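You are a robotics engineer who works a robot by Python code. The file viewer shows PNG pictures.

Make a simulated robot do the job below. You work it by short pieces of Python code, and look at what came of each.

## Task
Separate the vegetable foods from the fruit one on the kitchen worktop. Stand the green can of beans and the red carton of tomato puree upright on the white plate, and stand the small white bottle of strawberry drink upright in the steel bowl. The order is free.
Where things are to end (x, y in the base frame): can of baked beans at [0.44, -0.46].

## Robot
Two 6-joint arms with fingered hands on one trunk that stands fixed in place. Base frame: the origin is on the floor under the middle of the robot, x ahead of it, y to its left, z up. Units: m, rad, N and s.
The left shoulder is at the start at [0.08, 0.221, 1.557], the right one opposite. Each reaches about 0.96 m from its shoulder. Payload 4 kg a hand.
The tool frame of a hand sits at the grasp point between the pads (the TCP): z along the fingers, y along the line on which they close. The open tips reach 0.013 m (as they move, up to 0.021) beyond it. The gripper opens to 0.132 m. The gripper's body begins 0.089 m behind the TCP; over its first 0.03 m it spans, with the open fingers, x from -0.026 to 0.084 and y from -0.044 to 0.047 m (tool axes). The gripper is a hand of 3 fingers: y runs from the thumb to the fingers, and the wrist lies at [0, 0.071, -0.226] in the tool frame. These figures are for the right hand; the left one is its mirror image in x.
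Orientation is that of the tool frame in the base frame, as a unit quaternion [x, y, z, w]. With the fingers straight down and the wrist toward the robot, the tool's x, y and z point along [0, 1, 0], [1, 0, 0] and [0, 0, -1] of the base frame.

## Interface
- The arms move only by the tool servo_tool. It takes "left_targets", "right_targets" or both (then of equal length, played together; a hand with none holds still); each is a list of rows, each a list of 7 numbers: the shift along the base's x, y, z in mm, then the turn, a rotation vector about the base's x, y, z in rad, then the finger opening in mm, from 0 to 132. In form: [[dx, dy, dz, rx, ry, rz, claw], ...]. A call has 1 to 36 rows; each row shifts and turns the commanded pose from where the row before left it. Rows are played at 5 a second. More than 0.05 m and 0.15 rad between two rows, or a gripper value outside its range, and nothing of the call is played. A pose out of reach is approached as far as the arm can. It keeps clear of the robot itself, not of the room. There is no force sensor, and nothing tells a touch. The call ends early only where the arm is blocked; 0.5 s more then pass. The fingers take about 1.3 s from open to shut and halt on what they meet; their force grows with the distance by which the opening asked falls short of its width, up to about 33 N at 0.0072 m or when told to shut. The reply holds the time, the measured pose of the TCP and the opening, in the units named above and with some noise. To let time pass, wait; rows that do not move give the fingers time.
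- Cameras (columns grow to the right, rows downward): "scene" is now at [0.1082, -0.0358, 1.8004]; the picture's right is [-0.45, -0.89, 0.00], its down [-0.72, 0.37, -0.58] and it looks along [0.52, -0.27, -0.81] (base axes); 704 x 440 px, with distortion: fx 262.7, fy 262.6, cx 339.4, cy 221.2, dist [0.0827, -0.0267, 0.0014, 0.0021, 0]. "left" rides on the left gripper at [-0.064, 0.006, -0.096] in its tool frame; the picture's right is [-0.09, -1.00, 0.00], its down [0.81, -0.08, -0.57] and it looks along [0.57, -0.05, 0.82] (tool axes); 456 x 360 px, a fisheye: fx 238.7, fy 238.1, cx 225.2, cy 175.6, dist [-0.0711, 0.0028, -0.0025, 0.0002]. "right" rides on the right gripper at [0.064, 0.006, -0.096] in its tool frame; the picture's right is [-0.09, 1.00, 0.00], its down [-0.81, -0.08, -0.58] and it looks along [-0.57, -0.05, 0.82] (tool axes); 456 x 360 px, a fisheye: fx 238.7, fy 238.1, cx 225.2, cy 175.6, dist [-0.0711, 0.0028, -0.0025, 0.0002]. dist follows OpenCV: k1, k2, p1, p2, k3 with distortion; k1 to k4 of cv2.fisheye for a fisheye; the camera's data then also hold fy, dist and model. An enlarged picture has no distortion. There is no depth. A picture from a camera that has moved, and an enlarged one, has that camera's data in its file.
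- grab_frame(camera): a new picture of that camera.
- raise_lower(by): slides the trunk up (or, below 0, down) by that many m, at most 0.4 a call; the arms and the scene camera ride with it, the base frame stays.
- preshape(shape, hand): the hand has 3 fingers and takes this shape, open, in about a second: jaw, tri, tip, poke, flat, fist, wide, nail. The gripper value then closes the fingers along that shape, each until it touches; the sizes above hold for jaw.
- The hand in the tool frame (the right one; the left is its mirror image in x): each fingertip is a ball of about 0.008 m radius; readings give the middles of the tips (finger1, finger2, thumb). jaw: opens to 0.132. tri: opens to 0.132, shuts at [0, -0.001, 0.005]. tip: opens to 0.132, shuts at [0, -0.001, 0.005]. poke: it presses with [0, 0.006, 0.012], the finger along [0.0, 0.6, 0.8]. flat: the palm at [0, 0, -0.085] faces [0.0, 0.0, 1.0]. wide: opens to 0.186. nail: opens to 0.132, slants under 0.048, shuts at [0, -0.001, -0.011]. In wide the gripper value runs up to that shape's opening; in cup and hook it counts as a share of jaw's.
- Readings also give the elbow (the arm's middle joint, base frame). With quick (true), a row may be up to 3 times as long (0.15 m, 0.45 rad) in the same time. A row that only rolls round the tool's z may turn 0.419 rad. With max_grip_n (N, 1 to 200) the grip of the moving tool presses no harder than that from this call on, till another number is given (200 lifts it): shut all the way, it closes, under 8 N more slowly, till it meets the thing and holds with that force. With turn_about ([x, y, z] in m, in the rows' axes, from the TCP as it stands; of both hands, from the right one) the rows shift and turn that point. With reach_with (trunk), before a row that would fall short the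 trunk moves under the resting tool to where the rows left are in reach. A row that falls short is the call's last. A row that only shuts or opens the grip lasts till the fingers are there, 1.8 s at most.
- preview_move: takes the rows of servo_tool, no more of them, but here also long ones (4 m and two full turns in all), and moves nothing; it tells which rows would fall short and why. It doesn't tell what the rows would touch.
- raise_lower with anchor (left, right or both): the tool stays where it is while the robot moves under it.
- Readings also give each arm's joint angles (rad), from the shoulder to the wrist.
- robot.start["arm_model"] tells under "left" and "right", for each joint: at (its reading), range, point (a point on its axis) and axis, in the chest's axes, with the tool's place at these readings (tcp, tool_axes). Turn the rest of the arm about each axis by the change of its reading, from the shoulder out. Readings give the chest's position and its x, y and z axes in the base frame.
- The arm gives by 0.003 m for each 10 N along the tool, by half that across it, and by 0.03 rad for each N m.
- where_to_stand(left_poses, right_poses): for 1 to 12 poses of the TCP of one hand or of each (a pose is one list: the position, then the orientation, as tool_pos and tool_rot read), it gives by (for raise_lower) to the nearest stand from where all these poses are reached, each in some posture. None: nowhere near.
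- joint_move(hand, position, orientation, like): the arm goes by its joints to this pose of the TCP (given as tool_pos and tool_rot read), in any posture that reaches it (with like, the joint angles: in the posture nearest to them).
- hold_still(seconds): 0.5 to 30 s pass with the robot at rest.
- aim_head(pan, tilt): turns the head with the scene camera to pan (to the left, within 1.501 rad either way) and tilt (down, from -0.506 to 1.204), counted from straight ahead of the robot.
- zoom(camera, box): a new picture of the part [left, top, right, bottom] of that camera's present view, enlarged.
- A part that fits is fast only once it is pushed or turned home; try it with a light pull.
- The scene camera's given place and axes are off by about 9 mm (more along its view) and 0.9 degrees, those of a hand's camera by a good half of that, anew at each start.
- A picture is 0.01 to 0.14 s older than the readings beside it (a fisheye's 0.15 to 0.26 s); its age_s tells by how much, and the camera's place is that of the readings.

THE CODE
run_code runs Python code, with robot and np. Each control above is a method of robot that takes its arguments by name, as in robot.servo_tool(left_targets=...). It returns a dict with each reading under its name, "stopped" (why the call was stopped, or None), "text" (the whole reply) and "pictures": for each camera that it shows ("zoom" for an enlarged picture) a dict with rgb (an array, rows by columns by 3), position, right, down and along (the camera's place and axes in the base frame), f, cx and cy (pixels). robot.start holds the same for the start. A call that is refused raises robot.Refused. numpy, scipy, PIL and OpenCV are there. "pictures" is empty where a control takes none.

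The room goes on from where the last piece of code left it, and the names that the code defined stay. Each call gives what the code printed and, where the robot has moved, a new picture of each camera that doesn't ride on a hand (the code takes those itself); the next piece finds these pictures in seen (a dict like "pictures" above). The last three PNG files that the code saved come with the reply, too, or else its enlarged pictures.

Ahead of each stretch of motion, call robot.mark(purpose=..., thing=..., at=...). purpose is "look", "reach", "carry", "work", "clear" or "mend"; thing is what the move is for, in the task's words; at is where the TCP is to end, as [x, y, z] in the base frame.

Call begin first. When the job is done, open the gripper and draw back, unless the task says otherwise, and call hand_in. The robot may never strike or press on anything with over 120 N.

Request:
begin()

```text
The code runs in /workdir/runs/start0.
time_s: 0.0
left_tool_pos: [0.6005, 0.2222, 0.9407]
left_tool_rot: [0.707, 0.707, 0.0, 0.0]
left_width: 0.132
left_shape: jaw
left_fingertips: [[-0.0116, 0.0747, 0.0051], [0.0113, 0.0741, 0.0053], [-0.0011, -0.0751, 0.0044]]
left_joint angles: [0.0, 0.677, 0.0, 0.651, 0.0, -2.023, 0.0]
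left_elbow: [0.3444, 0.2234, 1.2903]
right_tool_pos: [0.5838, -0.092, 0.9432]
right_tool_rot: [0.707, 0.707, -0.001, -0.001]
right_width: 0.1318
right_shape: jaw
right_fingertips: [[0.0119, 0.0744, 0.0053], [-0.0128, 0.074, 0.0052], [0.0005, -0.0739, 0.0042]]
right_joint angles: [-0.222, 0.663, 0.0, 0.679, 0.157, -2.021, 0.239]
right_elbow: [0.3364, -0.1647, 1.285]
trunk travel left (down, up): [-0.81, 0.03]
chest position: [0.0063, 0.0007, 1.5575]
chest axes: [[1.0, 0.0, -0.0035], [0.0, 1.0, -0.0003], [0.0035, 0.0003, 1.0]]
head pan, tilt: [-0.469, 0.942]
at 0 s; pictures: scene
```

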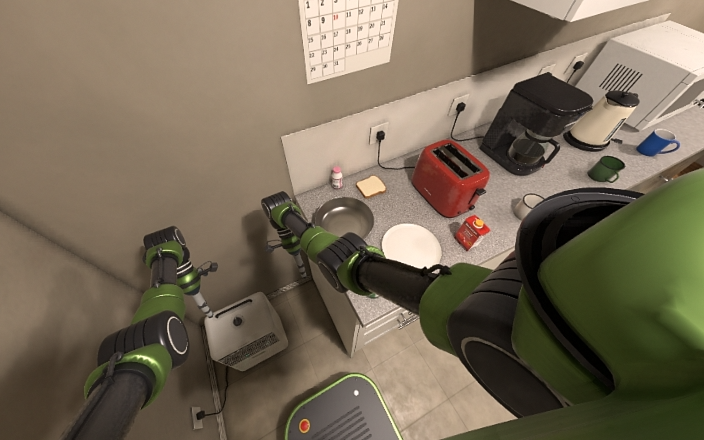

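```python
from PIL import Image
import json
print(robot.start.keys())
print({k:v for k,v in robot.start['pictures']['scene'].items() if k!='rgb'})
print(robot.start['arm_model'])
def save(p,name,scale=1):
    im=Image.fromarray(p['rgb'])
    if scale!=1: im=im.resize((int(im.width*scale),int(im.height*scale)),Image.LANCZOS)
    im.save(name)
z1=robot.zoom(camera='scene',box=[290,140,530,320])
save(z1['pictures']['zoom'],'z1.png')
print({k:v for k,v in z1['pictures']['zoom'].items() if k!='rgb'}, z1['pictures']['zoom']['rgb'].shape)
r=robot.grab_frame(camera='right'); save(r['pictures']['right'],'r.png',2)
print({k:v for k,v in r['pictures']['right'].items() if k!='rgb'})
l=robot.grab_frame(camera='left'); save(l['pictures']['left'],'l.png',2)
```

```text
dict_keys(['stopped', 'text', 'time_s', 'left_tool_pos', 'left_tool_rot', 'left_width', 'left_shape', 'left_fingertips', 'left_joint angles', 'left_elbow', 'right_tool_pos', 'right_tool_rot', 'right_width', 'right_shape', 'right_fingertips', 'right_joint angles', 'right_elbow', 'trunk travel left (down, up)', 'chest position', 'chest axes', 'head pan, tilt', 'pictures', 'arm_model'])
{'position': array([ 0.1082, -0.0358,  1.8004]), 'right': array([-0.4522, -0.8919,  0.0019]), 'down': array([-0.7241,  0.3659, -0.5847]), 'along': array([ 0.5208, -0.2658, -0.8112]), 'f': 262.7, 'cx': 339.4, 'cy': 221.2, 'fy': 262.6, 'dist': array([ 0.0827, -0.0267,  0.0014,  0.0021,  0.    ]), 'model': 'radial', 'age_s': 0.027}
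{'left': {'at': [0.00017, 0.67666, 0.0, 0.65136, 0.00035, -2.02336, 0.00052], 'range': [[-1.8675, 1.8675], [-1.15192, 2.16421], [0.0, 0.0], [0.03491, 2.56563], [-2.86234, 2.86234], [-2.00713, 2.00713], [-3.00197, 3.00197]], 'point': [[0.0741, 0.2203, 0.1041], [0.0745, 0.2203, 0.0005], [0.1453, 0.2203, -0.087], [0.3399, 0.2204, -0.2672], [0.4372, 0.2205, -0.33], [0.6631, 0.2205, -0.3851], [0.6185, 0.2205, -0.439]], 'axis': [[-0.0035, -0.0003, 1.0], [0.0002, -1.0, -0.0003], [0.0, 0.0, 0.0], [0.0002, -1.0, -0.0003], [-0.9715, -0.0002, 0.2369], [0.0002, -1.0, -0.0001], [0.6378, 0.0001, 0.7702]], 'slides': [False, False, False, False, False, False, False], 'tcp': [0.5939, 0.2206, -0.6111], 'tool_axes': [[-0.0006, 1.0, 0.0004], [1.0, 0.0006, 0.0065], [0.0065, 0.0004, -1.0]]}, 'right': {'at': [-0.22131, 0.66288, 0.0, 0.67946, 0.15673, -2.02127, 0.23963], 'range': [[-1.8675, 1.8675], [-1.15192, 2.16421], [0.0, 0.0], [0.03491, 2.56563], [-2.86234, 2.86234], [-2.00713, 2.00713], [-3.00197, 3.00197]], 'point': [[0.0741, -0.2214, 0.1039], [0.0745, -0.2214, 0.0003], [0.1423, -0.2061, -0.0881], [0.3298, -0.1641, -0.271], [0.4256, -0.1425, -0.3324], [0.6468, -0.0928, -0.3842], [0.6021, -0.0928, -0.4381]], 'axis': [[0.0035, 0.0003, -1.0], [0.2194, -0.9756, 0.0004], [0.0, 0.0, 0.0], [0.2194, -0.9756, 0.0004], [0.9511, 0.2138, -0.223], [0.1828, -0.9714, -0.1518], [-0.6383, 0.0002, -0.7698]], 'slides': [False, False, False, False, False, False, False], 'tcp': [0.5774, -0.0927, -0.6103], 'tool_axes': [[-0.0001, 1.0, 0.0003], [1.0, 0.0001, 0.0059], [0.0059, 0.0003, -1.0]]}}
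{'position': array([ 0.1082, -0.0358,  1.8004]), 'right': array([-0.4522, -0.8919,  0.0019]), 'down': array([-0.7241,  0.3659, -0.5847]), 'along': array([ 0.5208, -0.2658, -0.8112]), 'f': 651.8, 'cx': 185.4, 'cy': 199.8, 'age_s': 0.027} (442, 704, 3)
{'position': array([ 0.5916, -0.0281,  1.0385]), 'right': array([ 0.9957, -0.0929, -0.0016]), 'down': array([-0.0751, -0.8145,  0.5753]), 'along': array([-0.0547, -0.5727, -0.818 ]), 'f': 238.7, 'cx': 225.2, 'cy': 175.6, 'fy': 238.1, 'dist': array([-0.0711,  0.0028, -0.0025,  0.0002]), 'model': 'fisheye', 'age_s': 0.239}
at 0 s; pictures: z1.png, r.png, l.png
```

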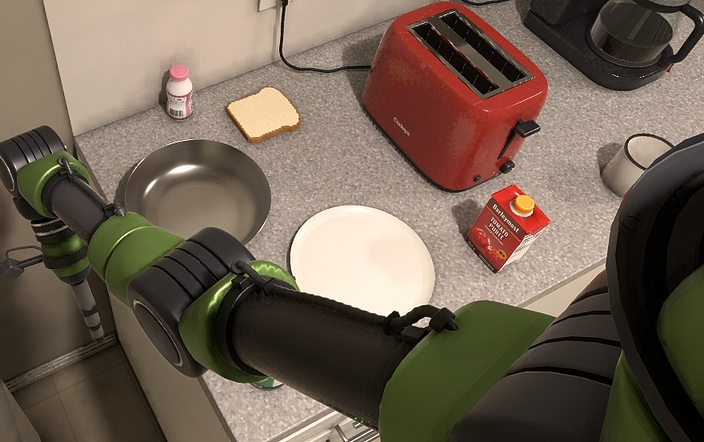

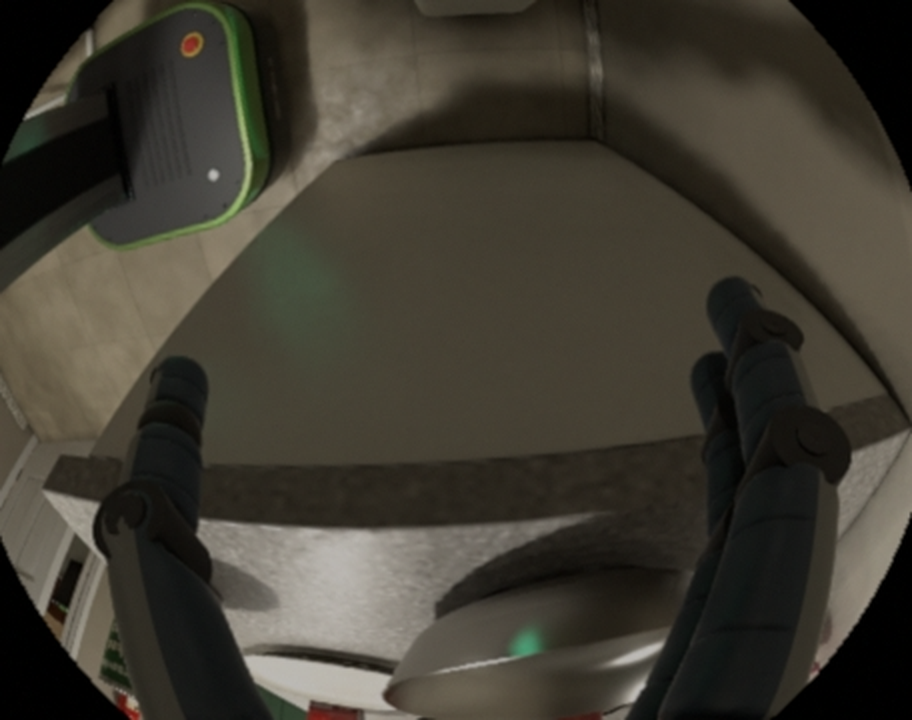

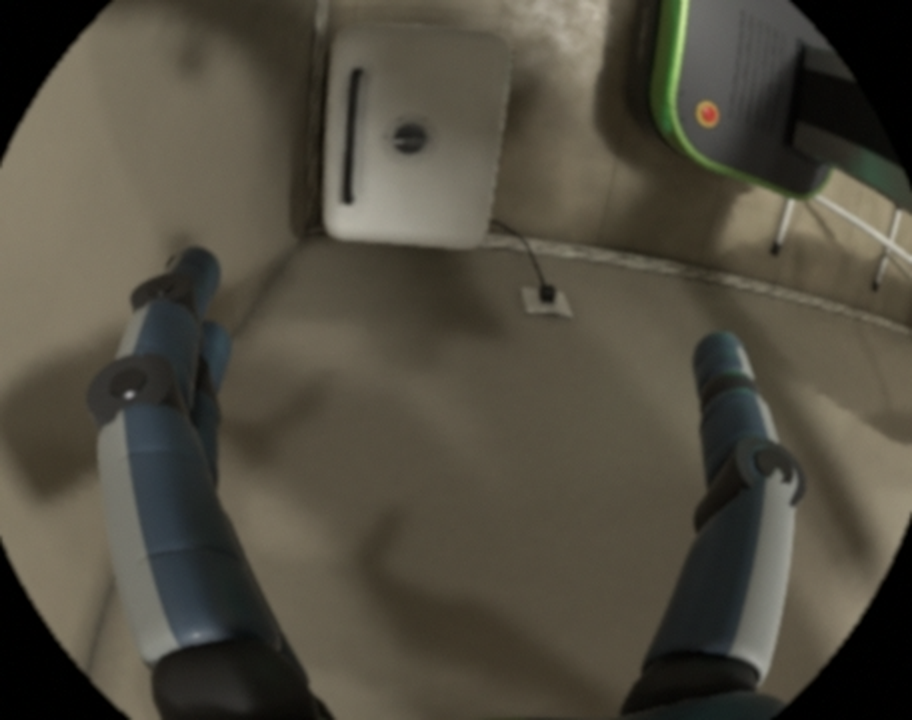

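```python
import cv2
from scipy.spatial.transform import Rotation as Rot
np.set_printoptions(precision=4,suppress=True)
def ray(p,u,v):
    m=p.get('model')
    if 'dist' in p and p['dist'] is not None:
        K=np.array([[p['f'],0,p['cx']],[0,p.get('fy',p['f']),p['cy']],[0,0,1.]])
        pt=np.array([[[u,v]]],float)
        if m=='fisheye': x,y=cv2.fisheye.undistortPoints(pt,K,np.array(p['dist'],float))[0,0]
        else: x,y=cv2.undistortPointsIter(pt,K,np.array(p['dist'],float),None,None,(cv2.TERM_CRITERIA_COUNT|cv2.TERM_CRITERIA_EPS,100,1e-9))[0,0]
    else:
        x=(u-p['cx'])/p['f']; y=(v-p['cy'])/p['f']
    d=x*np.array(p['right'])+y*np.array(p['down'])+np.array(p['along'])
    return np.array(p['position']),d/np.linalg.norm(d)
def onz(p,u,v,z):
    o,d=ray(p,u,v); return o+d*(z-o[2])/d[2]
def proj(p,P):
    P=np.atleast_2d(np.array(P,float))-np.array(p['position'])
    c=np.stack([P@p['right'],P@p['down'],P@p['along']],1)
    K=np.array([[p['f'],0,p['cx']],[0,p.get('fy',p['f']),p['cy']],[0,0,1.]])
    if 'dist' in p and p['dist'] is not None:
        if p['model']=='fisheye':
            r=np.hypot(c[:,0],c[:,1]); th=np.arctan2(r,c[:,2]); k=p['dist']
            td=th*(1+k[0]*th**2+k[1]*th**4+k[2]*th**6+k[3]*th**8)
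            return np.stack([K[0,0]*td*c[:,0]/r+K[0,2],K[1,1]*td*c[:,1]/r+K[1,2]],1)
        return cv2.projectPoints(c,np.zeros(3),np.zeros(3),K,np.array(p['dist'],float))[0][:,0]
    return np.stack([K[0,0]*c[:,0]/c[:,2]+K[0,2],K[1,1]*c[:,1]/c[:,2]+K[1,2]],1)
def tri(obs):
    A=np.zeros((3,3));b=np.zeros(3)
    rs=[ray(*o) for o in obs]
    for o,d in rs:
        M=np.eye(3)-np.outer(d,d);A+=M;b+=M@o
    X=np.linalg.solve(A,b)
    return X,[np.linalg.norm(np.cross(X-o,d)) for o,d in rs]
Z1=z1['pictures']['zoom']; R0=r['pictures']['right']; S0=robot.start['pictures']['scene']
for z in (0.85,0.9,0.93):
    print(z)
    for n,(u,v) in dict(plate=(362,264),bowl=(198,190),bottle=(181,113),carton=(497,260),corner_back=(75,137),edge1=(235,440),can=(266,383),front=(604,262)).items():
        print('  ',n,onz(Z1,u,v,z))
print(tri([(S0,362,324),(R0,43/2,492/2)]))
print(tri([(Z1,75,137),(R0,910/2,430/2)]))
zb=robot.zoom(camera='scene',box=[300,155,400,245])['pictures']['zoom']; save(zb,'zb.png',1.5)
zc=robot.zoom(camera='scene',box=[400,200,510,270])['pictures']['zoom']; save(zc,'zc.png',1.5)
zd=robot.zoom(camera='scene',box=[330,265,440,340])['pictures']['zoom']; save(zd,'zd.png',1.5)
```

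```text
0.85
   plate [ 0.4661 -0.5518  0.85  ]
   bowl [ 0.7276 -0.3776  0.85  ]
   bottle [ 0.9121 -0.4356  0.85  ]
   carton [ 0.3696 -0.7598  0.85  ]
   corner_back [ 0.9478 -0.2246  0.85  ]
   edge1 [ 0.3115 -0.2199  0.85  ]
   can [ 0.3629 -0.3021  0.85  ]
   front [ 0.2853 -0.918   0.85  ]
0.9
   plate [ 0.4473 -0.5247  0.9   ]
   bowl [ 0.695  -0.3596  0.9   ]
   bottle [ 0.8698 -0.4146  0.9   ]
   carton [ 0.3559 -0.7217  0.9   ]
   corner_back [ 0.9036 -0.2146  0.9   ]
   edge1 [ 0.3008 -0.2102  0.9   ]
   can [ 0.3495 -0.2881  0.9   ]
   front [ 0.2759 -0.8716  0.9   ]
0.93
   plate [ 0.436  -0.5084  0.93  ]
   bowl [ 0.6755 -0.3488  0.93  ]
   bottle [ 0.8444 -0.402   0.93  ]
   carton [ 0.3476 -0.6988  0.93  ]
   corner_back [ 0.8771 -0.2087  0.93  ]
   edge1 [ 0.2944 -0.2044  0.93  ]
   can [ 0.3414 -0.2797  0.93  ]
   front [ 0.2703 -0.8438  0.93  ]
(array([ 0.2804, -0.2056,  0.9223]), [np.float64(0.00046986639603511767), np.float64(0.0004698663960350933)])
(array([ 0.8889, -0.2072,  0.9214]), [np.float64(0.00470242214492756), np.float64(0.004702422144927698)])
at 0 s; pictures: zb.png, zc.png, zd.png
```

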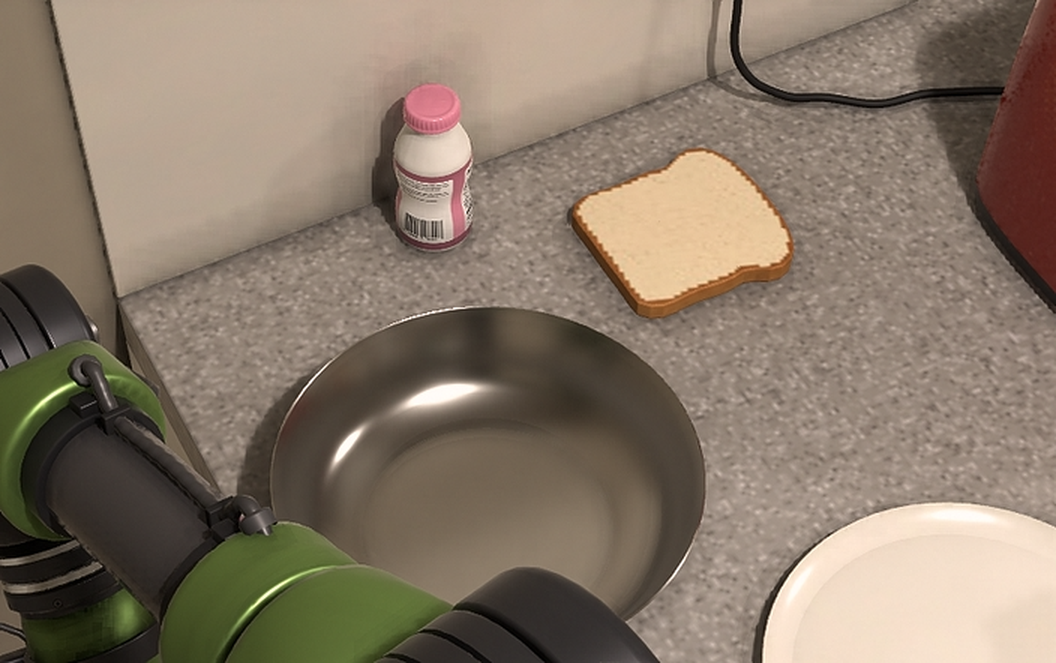

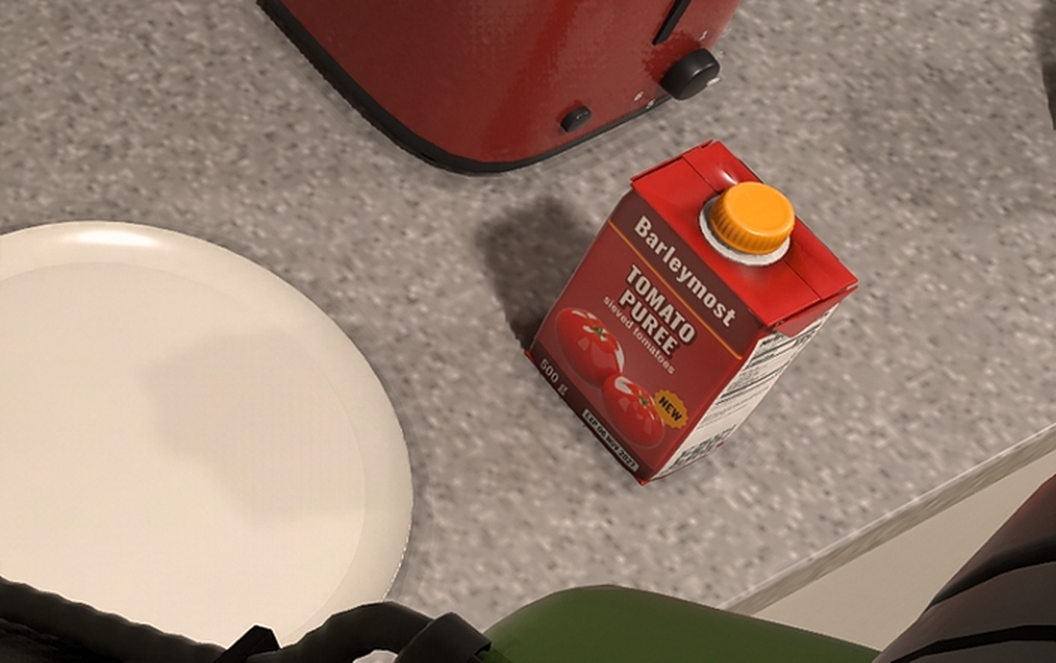

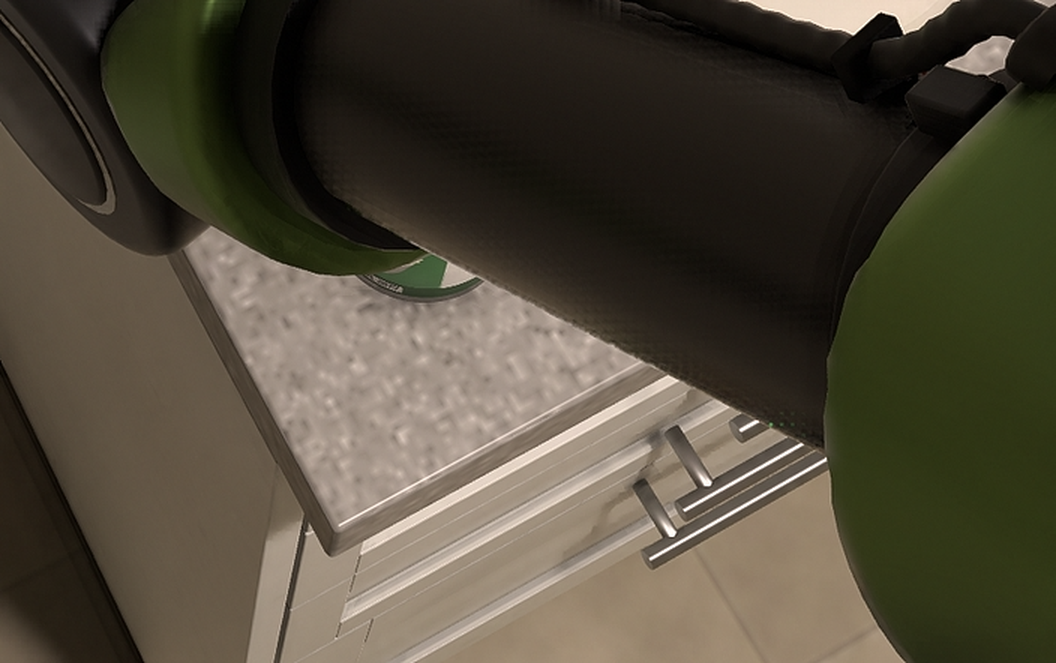

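```python
from scipy.optimize import least_squares
ZT=0.92
def s15(u,v): return ((u+.5)/1.5-.5,(v+.5)/1.5-.5)
bot=[onz(zc,*s15(*q),ZT) for q in [(527,353),(645,484),(727,443)]]
print('carton bottom',bot,np.linalg.norm(bot[0]-bot[1]),np.linalg.norm(bot[2]-bot[1]))
for z in (1.02,1.03,1.04,1.05):
    top=[onz(zc,*s15(*q),z) for q in [(632,181),(775,328),(858,284),(716,141)]]
    print(z,np.array(top)[:,:2].ravel(),np.linalg.norm(top[0]-top[1]),np.linalg.norm(top[2]-top[1]))
def circ(P):
    P=np.array(P)[:,:2]
    f=least_squares(lambda c:np.hypot(P[:,0]-c[0],P[:,1]-c[1])-c[2],[*P.mean(0),0.05]); return f.x,np.abs(f.fun).max()
pl=[(290,255),(300,228),(325,210),(350,205),(385,212),(415,234),(432,262),(435,285),(430,300),(293,278)]
for z in (0.93,0.94): print('plate',z,circ([onz(Z1,*q,z) for q in pl]))
bw=[(271,490),(285,420),(330,360),(400,319),(480,306),(560,318),(640,362),(690,422),(706,485),(690,550),(640,611)]
for z in (0.97,0.98,0.99): print('bowl',z,circ([onz(zb,*s15(*q),z) for q in bw]))
print('bottle base',[onz(zb,*s15(*q),ZT+0.003) for q in [(397,228),(436,251),(471,226)]])
for z in (1.0,1.01,1.02,1.03): print('cap',z,onz(zb,*s15(432,102),z), np.linalg.norm(onz(zb,*s15(404,104),z)-onz(zb,*s15(460,100),z)))
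print('wall',[onz(zb,*s15(*q),ZT) for q in [(120,297),(360,208),(600,120),(900,5)]])
print('can',circ([onz(zd,*s15(*q),ZT) for q in [(358,277),(378,293),(400,300),(425,303),(455,298),(481,284)]]))
print('bin',[tri([(S0,*a),(l['pictures']['left'],b[0]/2,b[1]/2)]) for a,b in [((238,321),(409,138))]])
```

```text
carton bottom [array([ 0.403, -0.687,  0.92 ]), array([ 0.3333, -0.6873,  0.92  ]), array([ 0.3328, -0.7303,  0.92  ])] 0.06971956066268886 0.042996051243907554
1.02 [ 0.4124 -0.7024  0.3365 -0.7026  0.3372 -0.7448  0.4125 -0.7454] 0.07588408685641283 0.042174635301006576
1.03 [ 0.4085 -0.6939  0.3336 -0.6941  0.3343 -0.7357  0.4086 -0.7363] 0.07491171260146139 0.0416342119885898
1.04 [ 0.4046 -0.6853  0.3307 -0.6856  0.3314 -0.7266  0.4047 -0.7272] 0.07393933834650983 0.041093788676173026
1.05 [ 0.4007 -0.6768  0.3277 -0.677   0.3284 -0.7176  0.4008 -0.7181] 0.07296696409155838 0.040553365363756255
plate 0.93 (array([ 0.4363, -0.5077,  0.1102]), np.float64(0.0016267158172719592))
plate 0.94 (array([ 0.4326, -0.5022,  0.1089]), np.float64(0.0016080265270956295))
bowl 0.97 (array([ 0.6417, -0.3297,  0.1152]), np.float64(0.0015567710721772904))
bowl 0.98 (array([ 0.6352, -0.3262,  0.1138]), np.float64(0.0015380238286804293))
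bowl 0.99 (array([ 0.6288, -0.3227,  0.1125]), np.float64(0.0015192765860203572))
bottle base [array([ 0.8621, -0.3826,  0.923 ]), array([ 0.8341, -0.3955,  0.923 ]), array([ 0.843 , -0.4241,  0.923 ])]
cap 1.0 [ 0.8783 -0.4153  1.    ] 0.03339811534767704
cap 1.01 [ 0.8687 -0.4106  1.01  ] 0.03298084753973504
cap 1.02 [ 0.859  -0.4058  1.02  ] 0.032563579731793045
cap 1.03 [ 0.8494 -0.4011  1.03  ] 0.03214631192385102
wall [array([ 0.8888, -0.2102,  0.92  ]), array([ 0.8904, -0.3706,  0.92  ]), array([ 0.8912, -0.543 ,  0.92  ]), array([ 0.8966, -0.7808,  0.92  ])]
can (array([ 0.3658, -0.2956,  0.0358]), np.float64(0.00046584974907362686))
bin [(array([0.646 , 0.2389, 0.4897]), [np.float64(0.009582487293768647), np.float64(0.00958248729376854)])]
at 0 s; pictures: none, as the robot has not moved
```

```python
from scipy.spatial.transform import Slerp
from scipy.interpolate import CubicSpline, PchipInterpolator
AM=robot.start['arm_model']['right']
CH0=np.array(robot.start['chest position']); CA=np.array(robot.start['chest axes']).T
def fk(q,dz=0):
    R=np.eye(3);t=np.zeros(3);pts=[]
    for i in range(7):
        p=np.array(AM['point'][i]);a=np.array(AM['axis'][i])
        pts.append(R@p+t)
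        if np.linalg.norm(a)<.5: continue
        Ri=Rot.from_rotvec(a/np.linalg.norm(a)*(q[i]-AM['at'][i])).as_matrix()
        t=R@(p-Ri@p)+t;R=R@Ri
    P=CA@(R@np.array(AM['tcp'])+t)+CH0+[0,0,dz]
    return P,Rot.from_matrix(CA@R@np.array(AM['tool_axes']).T),[CA@p+CH0+[0,0,dz] for p in pts]
IDX=[0,1,3,4,5,6]
def ik(P,R,q0,dz=0):
    def full(x):
        q=np.zeros(7);q[IDX]=x;return q
    def f(x):
        p,r_,_=fk(full(x),dz);return np.r_[p-P,0.3*(r_*R.inv()).as_rotvec()]
    s=least_squares(f,np.array(q0)[IDX]);return full(s.x),np.linalg.norm(s.fun)
RD=Rot.from_matrix(np.array([[0,1,0],[1,0,0],[0,0,-1.]]).T)
def ori(yaw,tilt=0):
    # yaw about base z from the start pose; tilt about tool y (positive: fingers lean toward tool -x)
    return Rot.from_euler('z',yaw,degrees=True)*RD*Rot.from_euler('y',-tilt,degrees=True)
print(ori(90,30).as_matrix())
q0=np.array(robot.start['right_joint angles'])
for n,P,R,dz in [('carton',(0.368,-0.708,1.0),ori(90),0),('carton15',(0.368,-0.708,1.0),ori(90,15),0),('cplace',(0.435,-0.55,1.005),ori(90),0),('can',(0.366,-0.296,0.995),ori(155),0),('canup',(0.366,-0.296,1.12),ori(155),0),('can0',(0.366,-0.296,0.995),ori(25),0),('canp',(0.44,-0.46,1.0),ori(155),0),('canp0',(0.44,-0.46,1.0),ori(25),0),
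   ('bottle',(0.853,-0.403,0.985),ori(90,35),-0.17),('bottle',(0.853,-0.403,0.985),ori(90,30),-0.2),('bowl',(0.637,-0.327,0.99),ori(90,35),-0.17)]:
    q,e=ik(np.array(P),R,[-0.5,0.4,0,1.2,0.5,-1.4,1.0],dz);print(n,q,round(e,4),'elbow',fk(q,dz)[2][3])
print('toaster',[onz(zc,*s15(*q),ZT) for q in [(260,5),(420,160),(490,172),(560,150),(680,100)]])
print('plate flat',circ([onz(zc,*s15(*q),ZT+0.005) for q in [(20,270),(100,260),(200,285),(280,335),(340,410),(365,500),(350,575)]]))
print('mug',onz(Z1,620,190,ZT))
```

```text
[[-0.866  0.     0.5  ]
 [ 0.     1.    -0.   ]
 [-0.5    0.    -0.866]]
carton [ 0.9671  0.3435  0.      1.3619 -0.4143 -1.1357 -2.4725] 0.0 elbow [ 0.1728 -0.3541  1.2173]
carton15 [ 1.0684  0.2555  0.      1.4653 -0.1622 -0.9993 -2.5072] 0.0 elbow [ 0.1441 -0.336   1.2044]
cplace [ 0.6306  0.1582  0.      1.6318 -0.559  -1.3661 -2.2057] 0.0 elbow [ 0.1588 -0.2776  1.1933]
can [ 0.2025 -0.4185  0.      2.1611 -0.1712 -1.0643  3.4056] 0.0 elbow [-0.0345 -0.197   1.1995]
canup [ 0.2025 -0.317   0.      2.4694 -0.1504 -1.469   3.3374] 0.0 elbow [ 0.0016 -0.2044  1.1895]
can0 [ 0.1296 -0.073   0.      1.8701 -0.5044 -2.3472 -0.8219] 0.0 elbow [ 0.0912 -0.222   1.1808]
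canp [ 0.617  -0.0461  0.      1.8567  0.1284 -1.1238  2.9467] 0.0 elbow [ 0.0976 -0.2327  1.1813]
canp0 [ 0.4596  0.2483  0.      1.4974 -0.6329 -2.1281 -1.1336] 0.0 elbow [ 0.1964 -0.2779  1.2034]
bottle [ 0.1719  0.8571  0.      0.8212 -0.6858 -1.0789 -1.3718] 0.0 elbow [ 0.3846 -0.2735  1.1708]
bottle [ 0.1677  0.9387  0.      0.7824 -0.6639 -1.181  -1.4587] 0.0 elbow [ 0.4012 -0.275   1.1667]
bowl [ 0.0833  0.2136  0.      1.9048 -0.6519 -1.4779 -1.5859] 0.0 elbow [ 0.197  -0.2304  1.0292]
toaster [array([ 0.6056, -0.7051,  0.92  ]), array([ 0.5022, -0.7127,  0.92  ]), array([ 0.4832, -0.7358,  0.92  ]), array([ 0.4787, -0.7713,  0.92  ]), array([ 0.4762, -0.8383,  0.92  ])]
plate flat (array([ 0.436 , -0.5031,  0.0965]), np.float64(0.0007503919951638571))
mug [ 0.3611 -0.9875  0.92  ]
at 0 s; pictures: none, as the robot has not moved
```

```python
for tilt in (15,25):
  for n,P in [('can',(0.366,-0.296,0.995)),('canup',(0.366,-0.296,1.11)),('canp',(0.44,-0.46,1.0)),('canpup',(0.44,-0.46,1.1))]:
    for yaw in (20,35,50,70,90):
        q,e=ik(np.array(P),ori(yaw,tilt),[0.3,0.2,0,1.6,-0.5,-1.6,-1.2]);print(tilt,n,yaw,q[[3,5,6]],round(e,4))
def make_path(p0,R0,w0,wps,vmax=0.04,rmax=0.13,nmin=3):
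    """smooth path through waypoints [(pos,rot,width_mm)], eased at both ends"""
    Ps=np.array([p0]+[w[0] for w in wps],float);Rs=[R0]+[w[1] for w in wps];Ws=np.array([w0]+[w[2] for w in wps],float)
    seg=[max(np.linalg.norm(Ps[i+1]-Ps[i])/vmax,(Rs[i+1]*Rs[i].inv()).magnitude()/rmax,1e-3) for i in range(len(wps))]
    s=np.r_[0,np.cumsum(seg)]
    fp=PchipInterpolator(s,Ps);rv=np.array([(r_*R0.inv()).as_rotvec() for r_ in Rs]);fr=PchipInterpolator(s,rv);fw=PchipInterpolator(s,Ws)
    n=max(nmin,int(np.ceil(s[-1]))+2)
    while True:
        v=np.minimum(1,np.minimum(np.arange(1,n+1),np.arange(n,0,-1))/3.0);u=np.r_[0,np.cumsum(v)]/v.sum()*s[-1]
        u[-1]=s[-1]
        P=fp(u);R=[Rot.from_rotvec(x)*R0 for x in fr(u)];W=fw(u)
        rows=[[*((P[i+1]-P[i])*1000),*((R[i+1]*R[i].inv()).as_rotvec()),float(np.clip(W[i+1],0,132))] for i in range(n)]
        a=np.array(rows)
        if np.linalg.norm(a[:,:3],axis=1).max()<=min(49,vmax*1150) and np.linalg.norm(a[:,3:6],axis=1).max()<=0.147: break
        n+=1
    return [[float(x) for x in r_] for r_ in rows],P,R
ST={'p':np.array(robot.start['right_tool_pos']),'R':Rot.from_quat(robot.start['right_tool_rot']),'w':132.,'q':np.array(robot.start['right_joint angles']),'dz':0.}
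def check(P,R,show=True):
    q=ST['q'].copy()
    for p,r_ in zip(P,R):
        q,e=ik(p,r_,q,ST['dz'])
        if show: print(p,q[IDX],round(e,4))
wps=[((0.57,-0.10,1.03),ori(28,5),132),((0.50,-0.22,1.14),ori(60,12),125),((0.41,-0.50,1.16),ori(85,15),105),((0.34,-0.69,1.14),ori(90,15),95)]
rows,P,R=make_path(ST['p'],ST['R'],132,wps);print(len(rows));check(P,R)
print(robot.preview_move(right_targets=rows)['text'])
```

```text
15 can 20 [ 1.9043 -2.3177 -0.5225] 0.0
15 can 35 [ 1.9589 -2.1812 -0.755 ] 0.0
15 can 50 [ 2.0141 -2.0174 -0.9621] 0.0
15 can 70 [ 2.0825 -1.7614 -1.2252] 0.0
15 can 90 [ 2.1373 -1.4724 -1.5146] 0.0
15 canup 20 [ 2.1682 -2.583  -0.8802] 0.0
15 canup 35 [ 2.2271 -2.4318 -1.0934] 0.0
15 canup 50 [ 2.2879 -2.2644 -1.2724] 0.0
15 canup 70 [ 2.3651 -2.0187 -1.4986] 0.0
15 canup 90 [ 2.4286 -1.7552 -1.7521] 0.0
15 canp 20 [ 1.6069 -2.0709 -0.8822] 0.0
15 canp 35 [ 1.686  -1.9102 -1.1008] 0.0
15 canp 50 [ 1.7579 -1.7325 -1.3117] 0.0
15 canp 70 [ 1.8352 -1.4831 -1.6078] 0.0
15 canp 90 [ 1.8832 -1.2505 -1.9586] 0.0
15 canpup 20 [ 1.8312 -2.2712 -1.1221] 0.0
15 canpup 35 [ 1.9098 -2.1091 -1.3268] 0.0
15 canpup 50 [ 1.9826 -1.9393 -1.5216] 0.0
15 canpup 70 [ 2.0621 -1.7132 -1.7924] 0.0
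15 canpup 90 [ 2.1122 -1.5133 -2.1029] 0.0
25 can 20 [ 1.8939 -2.2888 -0.3696] 0.0
25 can 35 [ 1.9649 -2.1329 -0.5809] 0.0
25 can 50 [ 2.0324 -1.9432 -0.7711] 0.0
25 can 70 [ 2.1093 -1.6365 -1.0262] 0.0
25 can 90 [ 2.1619 -1.2764 -1.348 ] 0.0
25 canup 20 [ 2.1699 -2.5339 -0.7428] 0.0
25 canup 35 [ 2.2469 -2.3661 -0.9235] 0.0
25 canup 50 [ 2.3222 -2.1755 -1.0806] 0.0
25 canup 70 [ 2.4105 -1.8815 -1.2973] 0.0
25 canup 90 [ 2.473  -1.5519 -1.5842] 0.0
25 canp 20 [ 1.6488 -2.0018 -0.7439] 0.0
25 canp 35 [ 1.7429 -1.8146 -0.9512] 0.0
25 canp 50 [ 1.8224 -1.6056 -1.1593] 0.0
25 canp 70 [ 1.8972 -1.3133 -1.4776] 0.0
25 canp 90 [ 1.9281 -1.0615 -1.9008] 0.0
25 canpup 20 [ 1.883  -2.1892 -0.9933] 0.0
25 canpup 35 [ 1.9779 -2.0051 -1.1837] 0.0
25 canpup 50 [ 2.0596 -1.8097 -1.3747] 0.0
25 canpup 70 [ 2.1381 -1.5495 -1.6648] 0.0
25 canpup 90 [ 2.171  -1.3389 -2.0298] 0.0
24
[ 0.5838 -0.092   0.9432] [-0.2203  0.6876  0.6272  0.1555 -1.9993  0.2345] 0.0
[ 0.5837 -0.0921  0.9501] [-0.2276  0.6769  0.6678  0.1287 -2.0345  0.2059] 0.0
[ 0.5827 -0.0926  0.9639] [-0.2422  0.6534  0.7524  0.072  -2.1029  0.1424] 0.0
[ 0.5798 -0.0941  0.9851] [-0.2636  0.6153  0.8823 -0.0224 -2.1971  0.0303] 0.0
[ 0.5755 -0.0966  1.0067] [-0.2845  0.5768  1.011  -0.13   -2.2779 -0.1035] 0.0
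[ 0.5703 -0.0998  1.0287] [-0.3046  0.54    1.1356 -0.2513 -2.3427 -0.2594] 0.0
[ 0.5614 -0.1102  1.0542] [-0.316   0.4879  1.2929 -0.4055 -2.3996 -0.4637] 0.0
[ 0.5466 -0.133   1.0834] [-0.3098  0.4147  1.4923 -0.5977 -2.4325 -0.7327] 0.0
[ 0.5289 -0.1633  1.111 ] [-0.2856  0.3382  1.6897 -0.7753 -2.4191 -1.0123] 0.0
[ 0.5114 -0.1962  1.1319] [-0.244   0.2671  1.8563 -0.8876 -2.3667 -1.2431] 0.0
[ 0.4969 -0.227   1.1411] [-0.1894  0.2054  1.9711 -0.9228 -2.2957 -1.3954] 0.0
[ 0.4845 -0.2586  1.1457] [-0.1197  0.1505  2.0588 -0.9177 -2.2144 -1.5149] 0.0
[ 0.4728 -0.2928  1.1496] [-0.032   0.1025  2.1325 -0.8878 -2.1244 -1.6275] 0.0
[ 0.4616 -0.3288  1.1529] [ 0.0726  0.0642  2.1899 -0.8364 -2.0295 -1.7369] 0.0
[ 0.4506 -0.3661  1.1556] [ 0.1909  0.0383  2.229  -0.7675 -1.9346 -1.8456] 0.0
[ 0.4397 -0.4039  1.1577] [ 0.3173  0.0264  2.2489 -0.6864 -1.8452 -1.9539] 0.0
[ 0.4287 -0.4416  1.1591] [ 0.4446  0.0287  2.2501 -0.5993 -1.7661 -2.0598] 0.0
[ 0.4171 -0.4786  1.1599] [ 0.5663  0.0432  2.2348 -0.5131 -1.6999 -2.1596] 0.0
[ 0.405  -0.5143  1.1599] [ 0.6779  0.0666  2.2059 -0.433  -1.6457 -2.25  ] 0.0
[ 0.3925 -0.5497  1.1583] [ 0.7814  0.0965  2.1632 -0.3559 -1.5953 -2.3347] 0.0
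[ 0.3797 -0.5849  1.1554] [ 0.8763  0.1324  2.1069 -0.2831 -1.5468 -2.4137] 0.0
[ 0.3667 -0.62    1.1512] [ 0.9618  0.1738  2.0378 -0.2172 -1.4998 -2.4858] 0.0
[ 0.3535 -0.6551  1.146 ] [ 1.0375  0.2204  1.9568 -0.1604 -1.4535 -2.5496] 0.0
[ 0.3445 -0.6784  1.1421] [ 1.0828  0.2543  1.8966 -0.1283 -1.4226 -2.5867] 0.0
[ 0.34 -0.69  1.14] [ 1.104   0.2721  1.8646 -0.1141 -1.407  -2.6035] 0.0
right hand would fall short: row 1, 2, 3, 4, 5, 6, 7, 8, 9, 10, 11, 12, 13, 14, 15, 16, 17, 18, 19, 20, 21, 22, 23 (row 1: joint 5 at its end (1 is at the shoulder); short by 0.006 m and 0.035 rad; another posture of the arm reaches the last pose; with reach_with the robot looks for a place from which the rows are in reach)
right fingertips at the last pose, as now bent (base frame): [[0.328, -0.616, 1.133], [0.351, -0.616, 1.139], [0.34, -0.765, 1.137]]
at 0 s; pictures: scene
```

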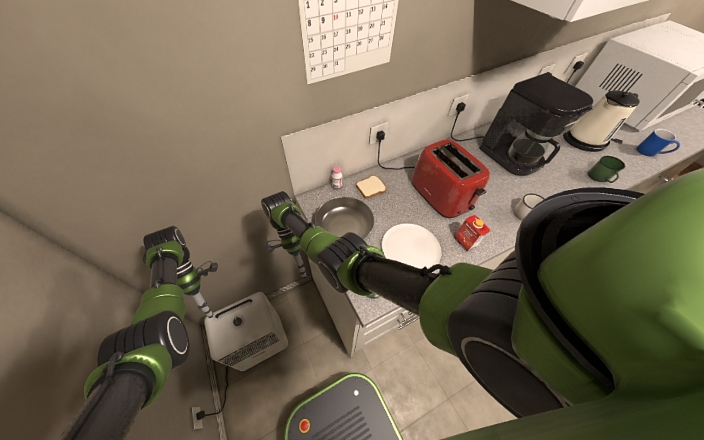

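```python
def hand_pts(P,R,w=0.132):
    h=w/2+0.009
    L=[(0.012,h,0.005),(-0.012,h,0.005),(0,-h,0.004),(0.02,0.075,-0.04),(-0.02,0.075,-0.04),(0,-0.075,-0.04),(0.084,0.047,-0.089),(0.084,-0.044,-0.089),(-0.026,0.047,-0.089),(-0.026,-0.044,-0.089)]
    return R.apply(np.array(L))+P
def clear(pts,obst):
    out={}
    for n,o in obst.items():
        if o[0]=='cyl':
            _,x,y,r_,zt=o;dr=np.hypot(pts[:,0]-x,pts[:,1]-y)-r_;dz=pts[:,2]-zt
            d=np.where((dr<0)&(dz<0),np.maximum(dr,dz),np.hypot(np.maximum(dr,0),np.maximum(dz,0)))
        else:
            lo,hi=np.array(o[1]),np.array(o[2]);e=np.maximum(lo-pts,pts-hi)
            d=np.where((e<0).all(1),e.max(1),np.linalg.norm(np.maximum(e,0),axis=1))
        out[n]=d.min()
    return out
OB={'top':('box',(0.28,-2,0),(0.89,-0.205,0.92)),'wall':('box',(0.888,-2,0),(1,1,2)),'bowl':('cyl',0.637,-0.327,0.115,0.98),'can':('cyl',0.366,-0.296,0.037,1.04),'carton':('box',(0.331,-0.73,0.92),(0.405,-0.686,1.058)),'toaster':('box',(0.445,-0.89,0.92),(0.76,-0.69,1.12))}
def check(P,R,W=None,every=1):
    q=ST['q'].copy()
    for i,(p,r_) in enumerate(zip(P,R)):
        q,e=ik(p,r_,q,ST['dz']);c=clear(hand_pts(p,r_,0.132 if W is None else W[max(i-1,0)]/1000),OB);k=min(c,key=c.get)
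        if i%every==0: print(p,q[IDX],round(e,4),k,round(c[k],3))
def pitch(a): return Rot.from_euler('y',-a,degrees=True)
wps=[((0.60,-0.094,0.995),pitch(18)*ori(28,0),128),((0.585,-0.15,1.08),pitch(28)*ori(65,0),120),((0.50,-0.36,1.125),ori(88,25),108),((0.40,-0.58,1.135),ori(90,20),100),((0.325,-0.70,1.125),ori(90,20),95)]
rows,P,R=make_path(ST['p'],ST['R'],132,wps,vmax=0.042,rmax=0.14);print(len(rows));check(P,R,[x[6] for x in rows])
print(robot.preview_move(right_targets=rows)['text'])
```

```text
27
[ 0.5838 -0.092   0.9432] [-0.2203  0.6876  0.6272  0.1555 -1.9993  0.2345] 0.0 bowl 0.101
[ 0.586  -0.092   0.9464] [-0.227   0.6543  0.7037  0.1292 -2.017   0.2093] 0.0 bowl 0.104
[ 0.59   -0.0921  0.9532] [-0.2404  0.5997  0.8306  0.0738 -2.039   0.153 ] 0.0 top 0.107
[ 0.5948 -0.0924  0.9643] [-0.2602  0.5346  0.9831 -0.0131 -2.0539  0.0588] 0.0 top 0.101
[ 0.5982 -0.093   0.9765] [-0.2793  0.4821  1.1073 -0.1017 -2.0582 -0.0439] 0.0 top 0.095
[ 0.5998 -0.0937  0.9895] [-0.2973  0.4397  1.2109 -0.19   -2.0593 -0.1538] 0.0 top 0.093
[ 0.5997 -0.0955  1.004 ] [-0.3142  0.4035  1.3042 -0.2824 -2.0615 -0.2748] 0.0 top 0.093
[ 0.5981 -0.1021  1.0217] [-0.3279  0.3612  1.4099 -0.3919 -2.0579 -0.4181] 0.0 bowl 0.086
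[ 0.5954 -0.1128  1.0407] [-0.3349  0.3148  1.5202 -0.5033 -2.0393 -0.5746] 0.0 bowl 0.077
[ 0.5916 -0.1265  1.059 ] [-0.3322  0.268   1.6253 -0.5992 -2.0047 -0.7305] 0.0 bowl 0.075
[ 0.5872 -0.1423  1.0744] [-0.3179  0.2255  1.7163 -0.6672 -1.9614 -0.8736] 0.0 bowl 0.082
[ 0.5816 -0.1607  1.0856] [-0.2898  0.1882  1.7915 -0.706  -1.9191 -1.0025] 0.0 bowl 0.091
[ 0.571  -0.1891  1.0958] [-0.2382  0.1402  1.8778 -0.7315 -1.8682 -1.1479] 0.0 bowl 0.103
[ 0.5565 -0.2255  1.105 ] [-0.1629  0.0862  1.9679 -0.7388 -1.8052 -1.3029] 0.0 can 0.112
[ 0.5396 -0.2665  1.1131] [-0.0662  0.0343  2.0502 -0.7239 -1.7327 -1.457 ] 0.0 can 0.114
[ 0.5218 -0.3087  1.1195] [ 0.0461 -0.0083  2.1157 -0.6876 -1.6584 -1.6013] 0.0 can 0.125
[ 0.5048 -0.3488  1.1241] [ 0.1633 -0.0362  2.1593 -0.6373 -1.5933 -1.7253] 0.0 can 0.122
[ 0.4893 -0.3852  1.1268] [ 0.2767 -0.0479  2.1818 -0.5811 -1.5454 -1.828 ] 0.0 can 0.113
[ 0.4738 -0.4215  1.1293] [ 0.3941 -0.0432  2.1887 -0.5157 -1.5099 -1.936 ] 0.0 can 0.114
[ 0.4582 -0.458   1.1314] [ 0.5111 -0.0246  2.1811 -0.4459 -1.4852 -2.0455] 0.0 can 0.125
[ 0.442  -0.4943  1.1331] [ 0.6241  0.0041  2.1606 -0.3762 -1.4677 -2.1505] 0.0 toaster 0.132
[ 0.4252 -0.5302  1.1343] [ 0.7312  0.0389  2.1294 -0.3089 -1.4523 -2.2473] 0.0 toaster 0.102
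[ 0.4076 -0.5656  1.1349] [ 0.8323  0.0757  2.0903 -0.2435 -1.4337 -2.334 ] 0.0 toaster 0.075
[ 0.3889 -0.6001  1.1346] [ 0.9285  0.1119  2.0447 -0.1787 -1.4086 -2.4116] 0.0 toaster 0.064
[ 0.3687 -0.634   1.1326] [ 1.0192  0.15    1.9892 -0.1161 -1.3802 -2.4854] 0.0 carton 0.071
[ 0.3473 -0.6672  1.1292] [ 1.104   0.1914  1.9235 -0.0568 -1.3497 -2.5566] 0.0 carton 0.067
[ 0.3325 -0.6891  1.1265] [ 1.1571  0.2213  1.8739 -0.0191 -1.3283 -2.6027] 0.0 carton 0.067
[ 0.325 -0.7    1.125] [ 1.1826  0.2371  1.8475 -0.0009 -1.3174 -2.6254] 0.0 carton 0.069
right hand would fall short: row 2, 3, 4, 5, 6, 7, 8, 9, 10, 11, 12, 13, 14, 15, 16, 17, 18, 19, 20, 21, 22, 23, 24, 25, 26, 27 (row 2: joint 5 at its end (1 is at the shoulder); short by 0.007 m and 0.07 rad; another posture of the arm reaches the last pose; with reach_with the robot looks for a place from which the rows are in reach)
right fingertips at the last pose, as now bent (base frame): [[0.314, -0.627, 1.117], [0.337, -0.626, 1.125], [0.325, -0.775, 1.122]]
at 0 s; pictures: scene
```

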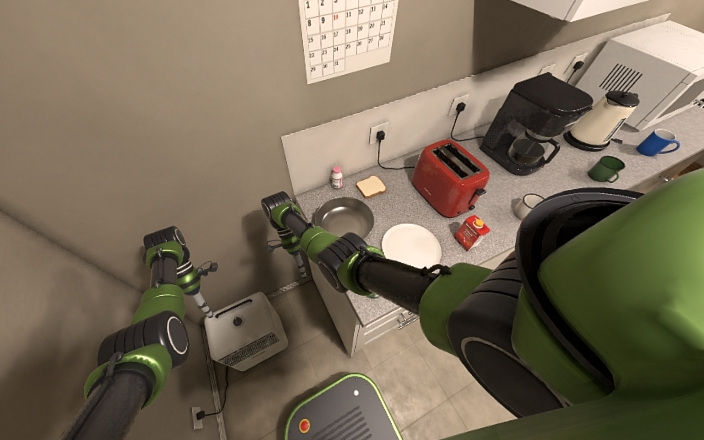

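```python
wps=[((0.615,-0.094,0.985),pitch(24)*ori(22,0),128),((0.60,-0.15,1.075),pitch(33)*ori(65,0),120),((0.50,-0.36,1.125),ori(88,25),108),((0.40,-0.58,1.135),ori(90,20),100),((0.325,-0.705,1.125),ori(90,20),95)]
rows,P,R=make_path(ST['p'],ST['R'],132,wps,vmax=0.042,rmax=0.14);print(len(rows));check(P[:14],R[:14],[x[6] for x in rows])
print(robot.preview_move(right_targets=rows)['text'])
```

```text
29
[ 0.5838 -0.092   0.9432] [-0.2203  0.6876  0.6272  0.1555 -1.9993  0.2345] 0.0 bowl 0.101
[ 0.5874 -0.092   0.9456] [-0.2263  0.6478  0.7151  0.1336 -2.0093  0.2202] 0.0 bowl 0.104
[ 0.5944 -0.0921  0.9507] [-0.2383  0.5842  0.8548  0.086  -2.011   0.1846] 0.0 top 0.109
[ 0.6036 -0.0924  0.9594] [-0.2563  0.5108  1.0127  0.0101 -1.9918  0.1204] 0.0 top 0.103
[ 0.6106 -0.0929  0.969 ] [-0.2731  0.455   1.1307 -0.0663 -1.9662  0.0478] 0.0 top 0.097
[ 0.6145 -0.0936  0.9796] [-0.2886  0.4146  1.2193 -0.1405 -1.9503 -0.0325] 0.0 top 0.092
[ 0.6149 -0.0949  0.9913] [-0.3038  0.3873  1.2885 -0.217  -1.9544 -0.1246] 0.0 top 0.089
[ 0.6139 -0.0994  1.0058] [-0.3197  0.3579  1.3648 -0.3148 -1.9612 -0.2393] 0.0 top 0.087
[ 0.612  -0.1069  1.0221] [-0.3331  0.3236  1.4484 -0.4244 -1.9582 -0.3732] 0.0 bowl 0.074
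[ 0.6093 -0.1169  1.0389] [-0.3402  0.2853  1.5352 -0.5303 -1.9399 -0.5174] 0.0 bowl 0.065
[ 0.6061 -0.1289  1.055 ] [-0.3377  0.2457  1.6205 -0.6176 -1.9072 -0.6615] 0.0 bowl 0.064
[ 0.6022 -0.1424  1.0689] [-0.3229  0.2086  1.6988 -0.6747 -1.8674 -0.7962] 0.0 bowl 0.072
[ 0.5972 -0.158   1.0799] [-0.2935  0.1766  1.7682 -0.6993 -1.8317 -0.9208] 0.0 bowl 0.082
[ 0.5866 -0.1827  1.0902] [-0.245   0.137   1.8485 -0.7149 -1.799  -1.0645] 0.0 bowl 0.095
every row is in reach
right fingertips at the last pose, as now bent (base frame): [[0.314, -0.631, 1.117], [0.336, -0.631, 1.125], [0.325, -0.78, 1.122]]
at 0 s; pictures: scene
```

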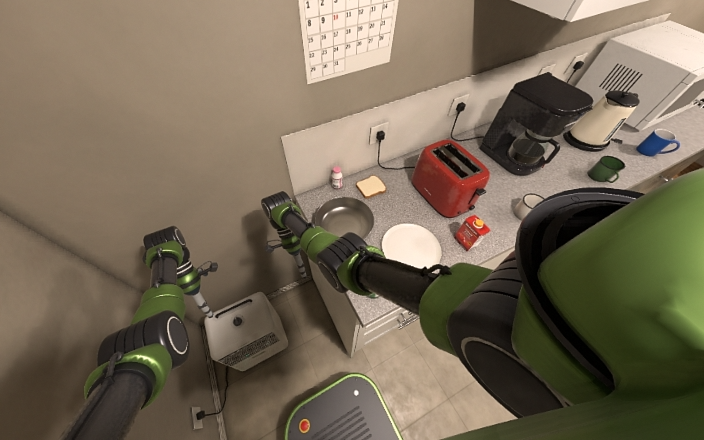

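```python
def upd(res):
    ST['pm']=np.array(res['right_tool_pos']);ST['Rm']=Rot.from_quat(res['right_tool_rot']);ST['q']=np.array(res['right_joint angles']);ST['dz']=res['chest position'][2]-CH0[2]
    print('t',res['time_s'],'stopped',res['stopped'],'pos',ST['pm'],'cmd',ST['p'],'roterr',(ST['Rm']*ST['R'].inv()).as_rotvec(),'w',res['right_width'],'q',ST['q'],'dz',round(ST['dz'],4))
def play(rows,**kw):
    res=robot.servo_tool(right_targets=rows,**kw)
    for x in rows:
        ST['p']=ST['p']+np.array(x[:3])/1000;ST['R']=Rot.from_rotvec(x[3:6])*ST['R'];ST['w']=x[6]
    upd(res);return res
robot.mark(purpose='reach',thing='red carton of tomato puree',at=[0.368,-0.708,1.0])
res=play(rows)
print(res['text'])
H1=robot.grab_frame(camera='right')['pictures']['right'];save(H1,'h1.png',2)
```

```text
t 7.2 stopped None pos [ 0.3228 -0.7057  1.1284] cmd [ 0.325 -0.705  1.125] roterr [-0.     -0.0006  0.    ] w 0.0958 q [ 1.197  0.244  0.     1.852  0.012 -1.326 -2.637] dz 0.0005
time_s: 7.2
left_tool_pos: [0.6004, 0.221, 0.9431]
left_tool_rot: [0.707, 0.707, -0.001, -0.001]
left_width: 0.132
left_shape: jaw
left_fingertips: [[-0.0116, 0.0747, 0.0051], [0.0113, 0.0741, 0.0053], [-0.0011, -0.0751, 0.0044]]
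left_joint angles: [0.0, 0.686, 0.0, 0.635, 0.0, -2.018, 0.0]
left_elbow: [0.3489, 0.2212, 1.2918]
right_tool_pos: [0.3228, -0.7057, 1.1284]
right_tool_rot: [0.0, 0.985, 0.0, 0.174]
right_width: 0.0958
right_shape: jaw
right_fingertips: [[0.0117, 0.0545, 0.0049], [-0.0119, 0.055, 0.0051], [-0.0002, -0.0557, 0.004]]
right_joint angles: [1.197, 0.244, 0.0, 1.852, 0.012, -1.326, -2.637]
right_elbow: [0.1256, -0.3396, 1.2061]
right joints allow a turn about the tool's z of: [1.222, -0.349]
trunk travel left (down, up): [-0.81, 0.03]
chest position: [0.0038, -0.0029, 1.558]
chest axes: [[1.0, 0.0, -0.0024], [0.0, 1.0, 0.001], [0.0024, -0.001, 1.0]]
head pan, tilt: [-0.469, 0.942]
at 7 s; pictures: scene, h1.png
```

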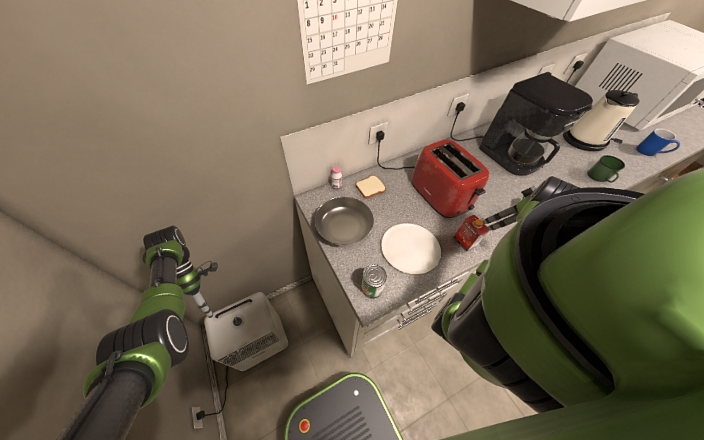

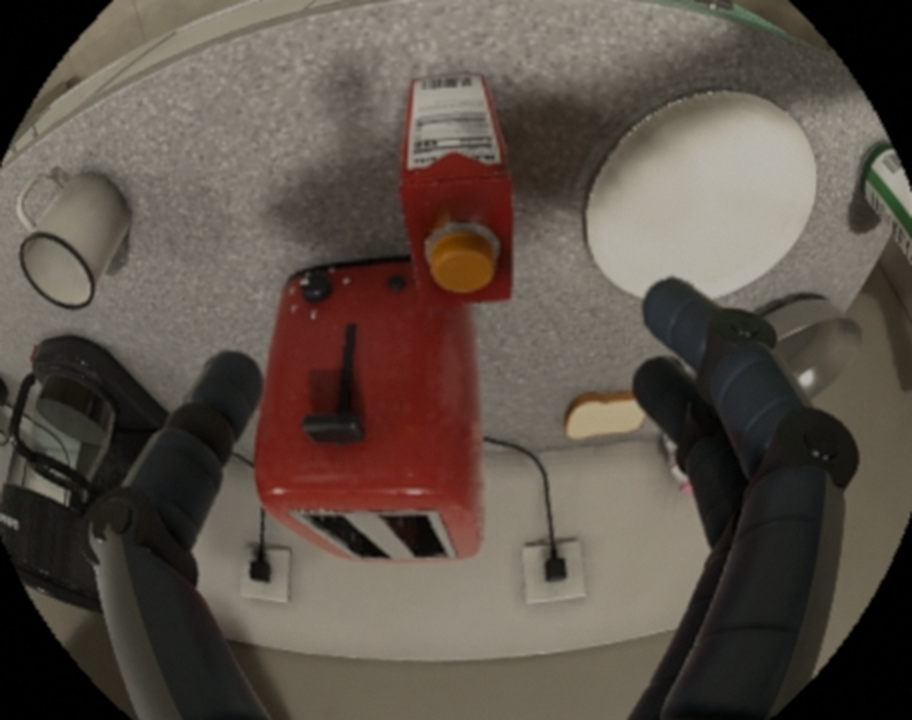

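```python
hz=robot.zoom(camera='right',box=[170,20,290,165])['pictures']['zoom'];save(hz,'hz.png',1.5);print(hz['rgb'].shape)
hp=robot.zoom(camera='right',box=[280,30,420,165])['pictures']['zoom'];save(hp,'hp.png',1.5);print(hp['rgb'].shape)
sz=robot.zoom(camera='scene',box=[335,215,460,305])['pictures']['zoom'];save(sz,'sz.png',1.5);print(sz['rgb'].shape)
S1=seen['scene']
```

```text
(456, 456, 3)
(456, 456, 3)
(442, 704, 3)
at 7 s; pictures: hz.png, hp.png, sz.png
```

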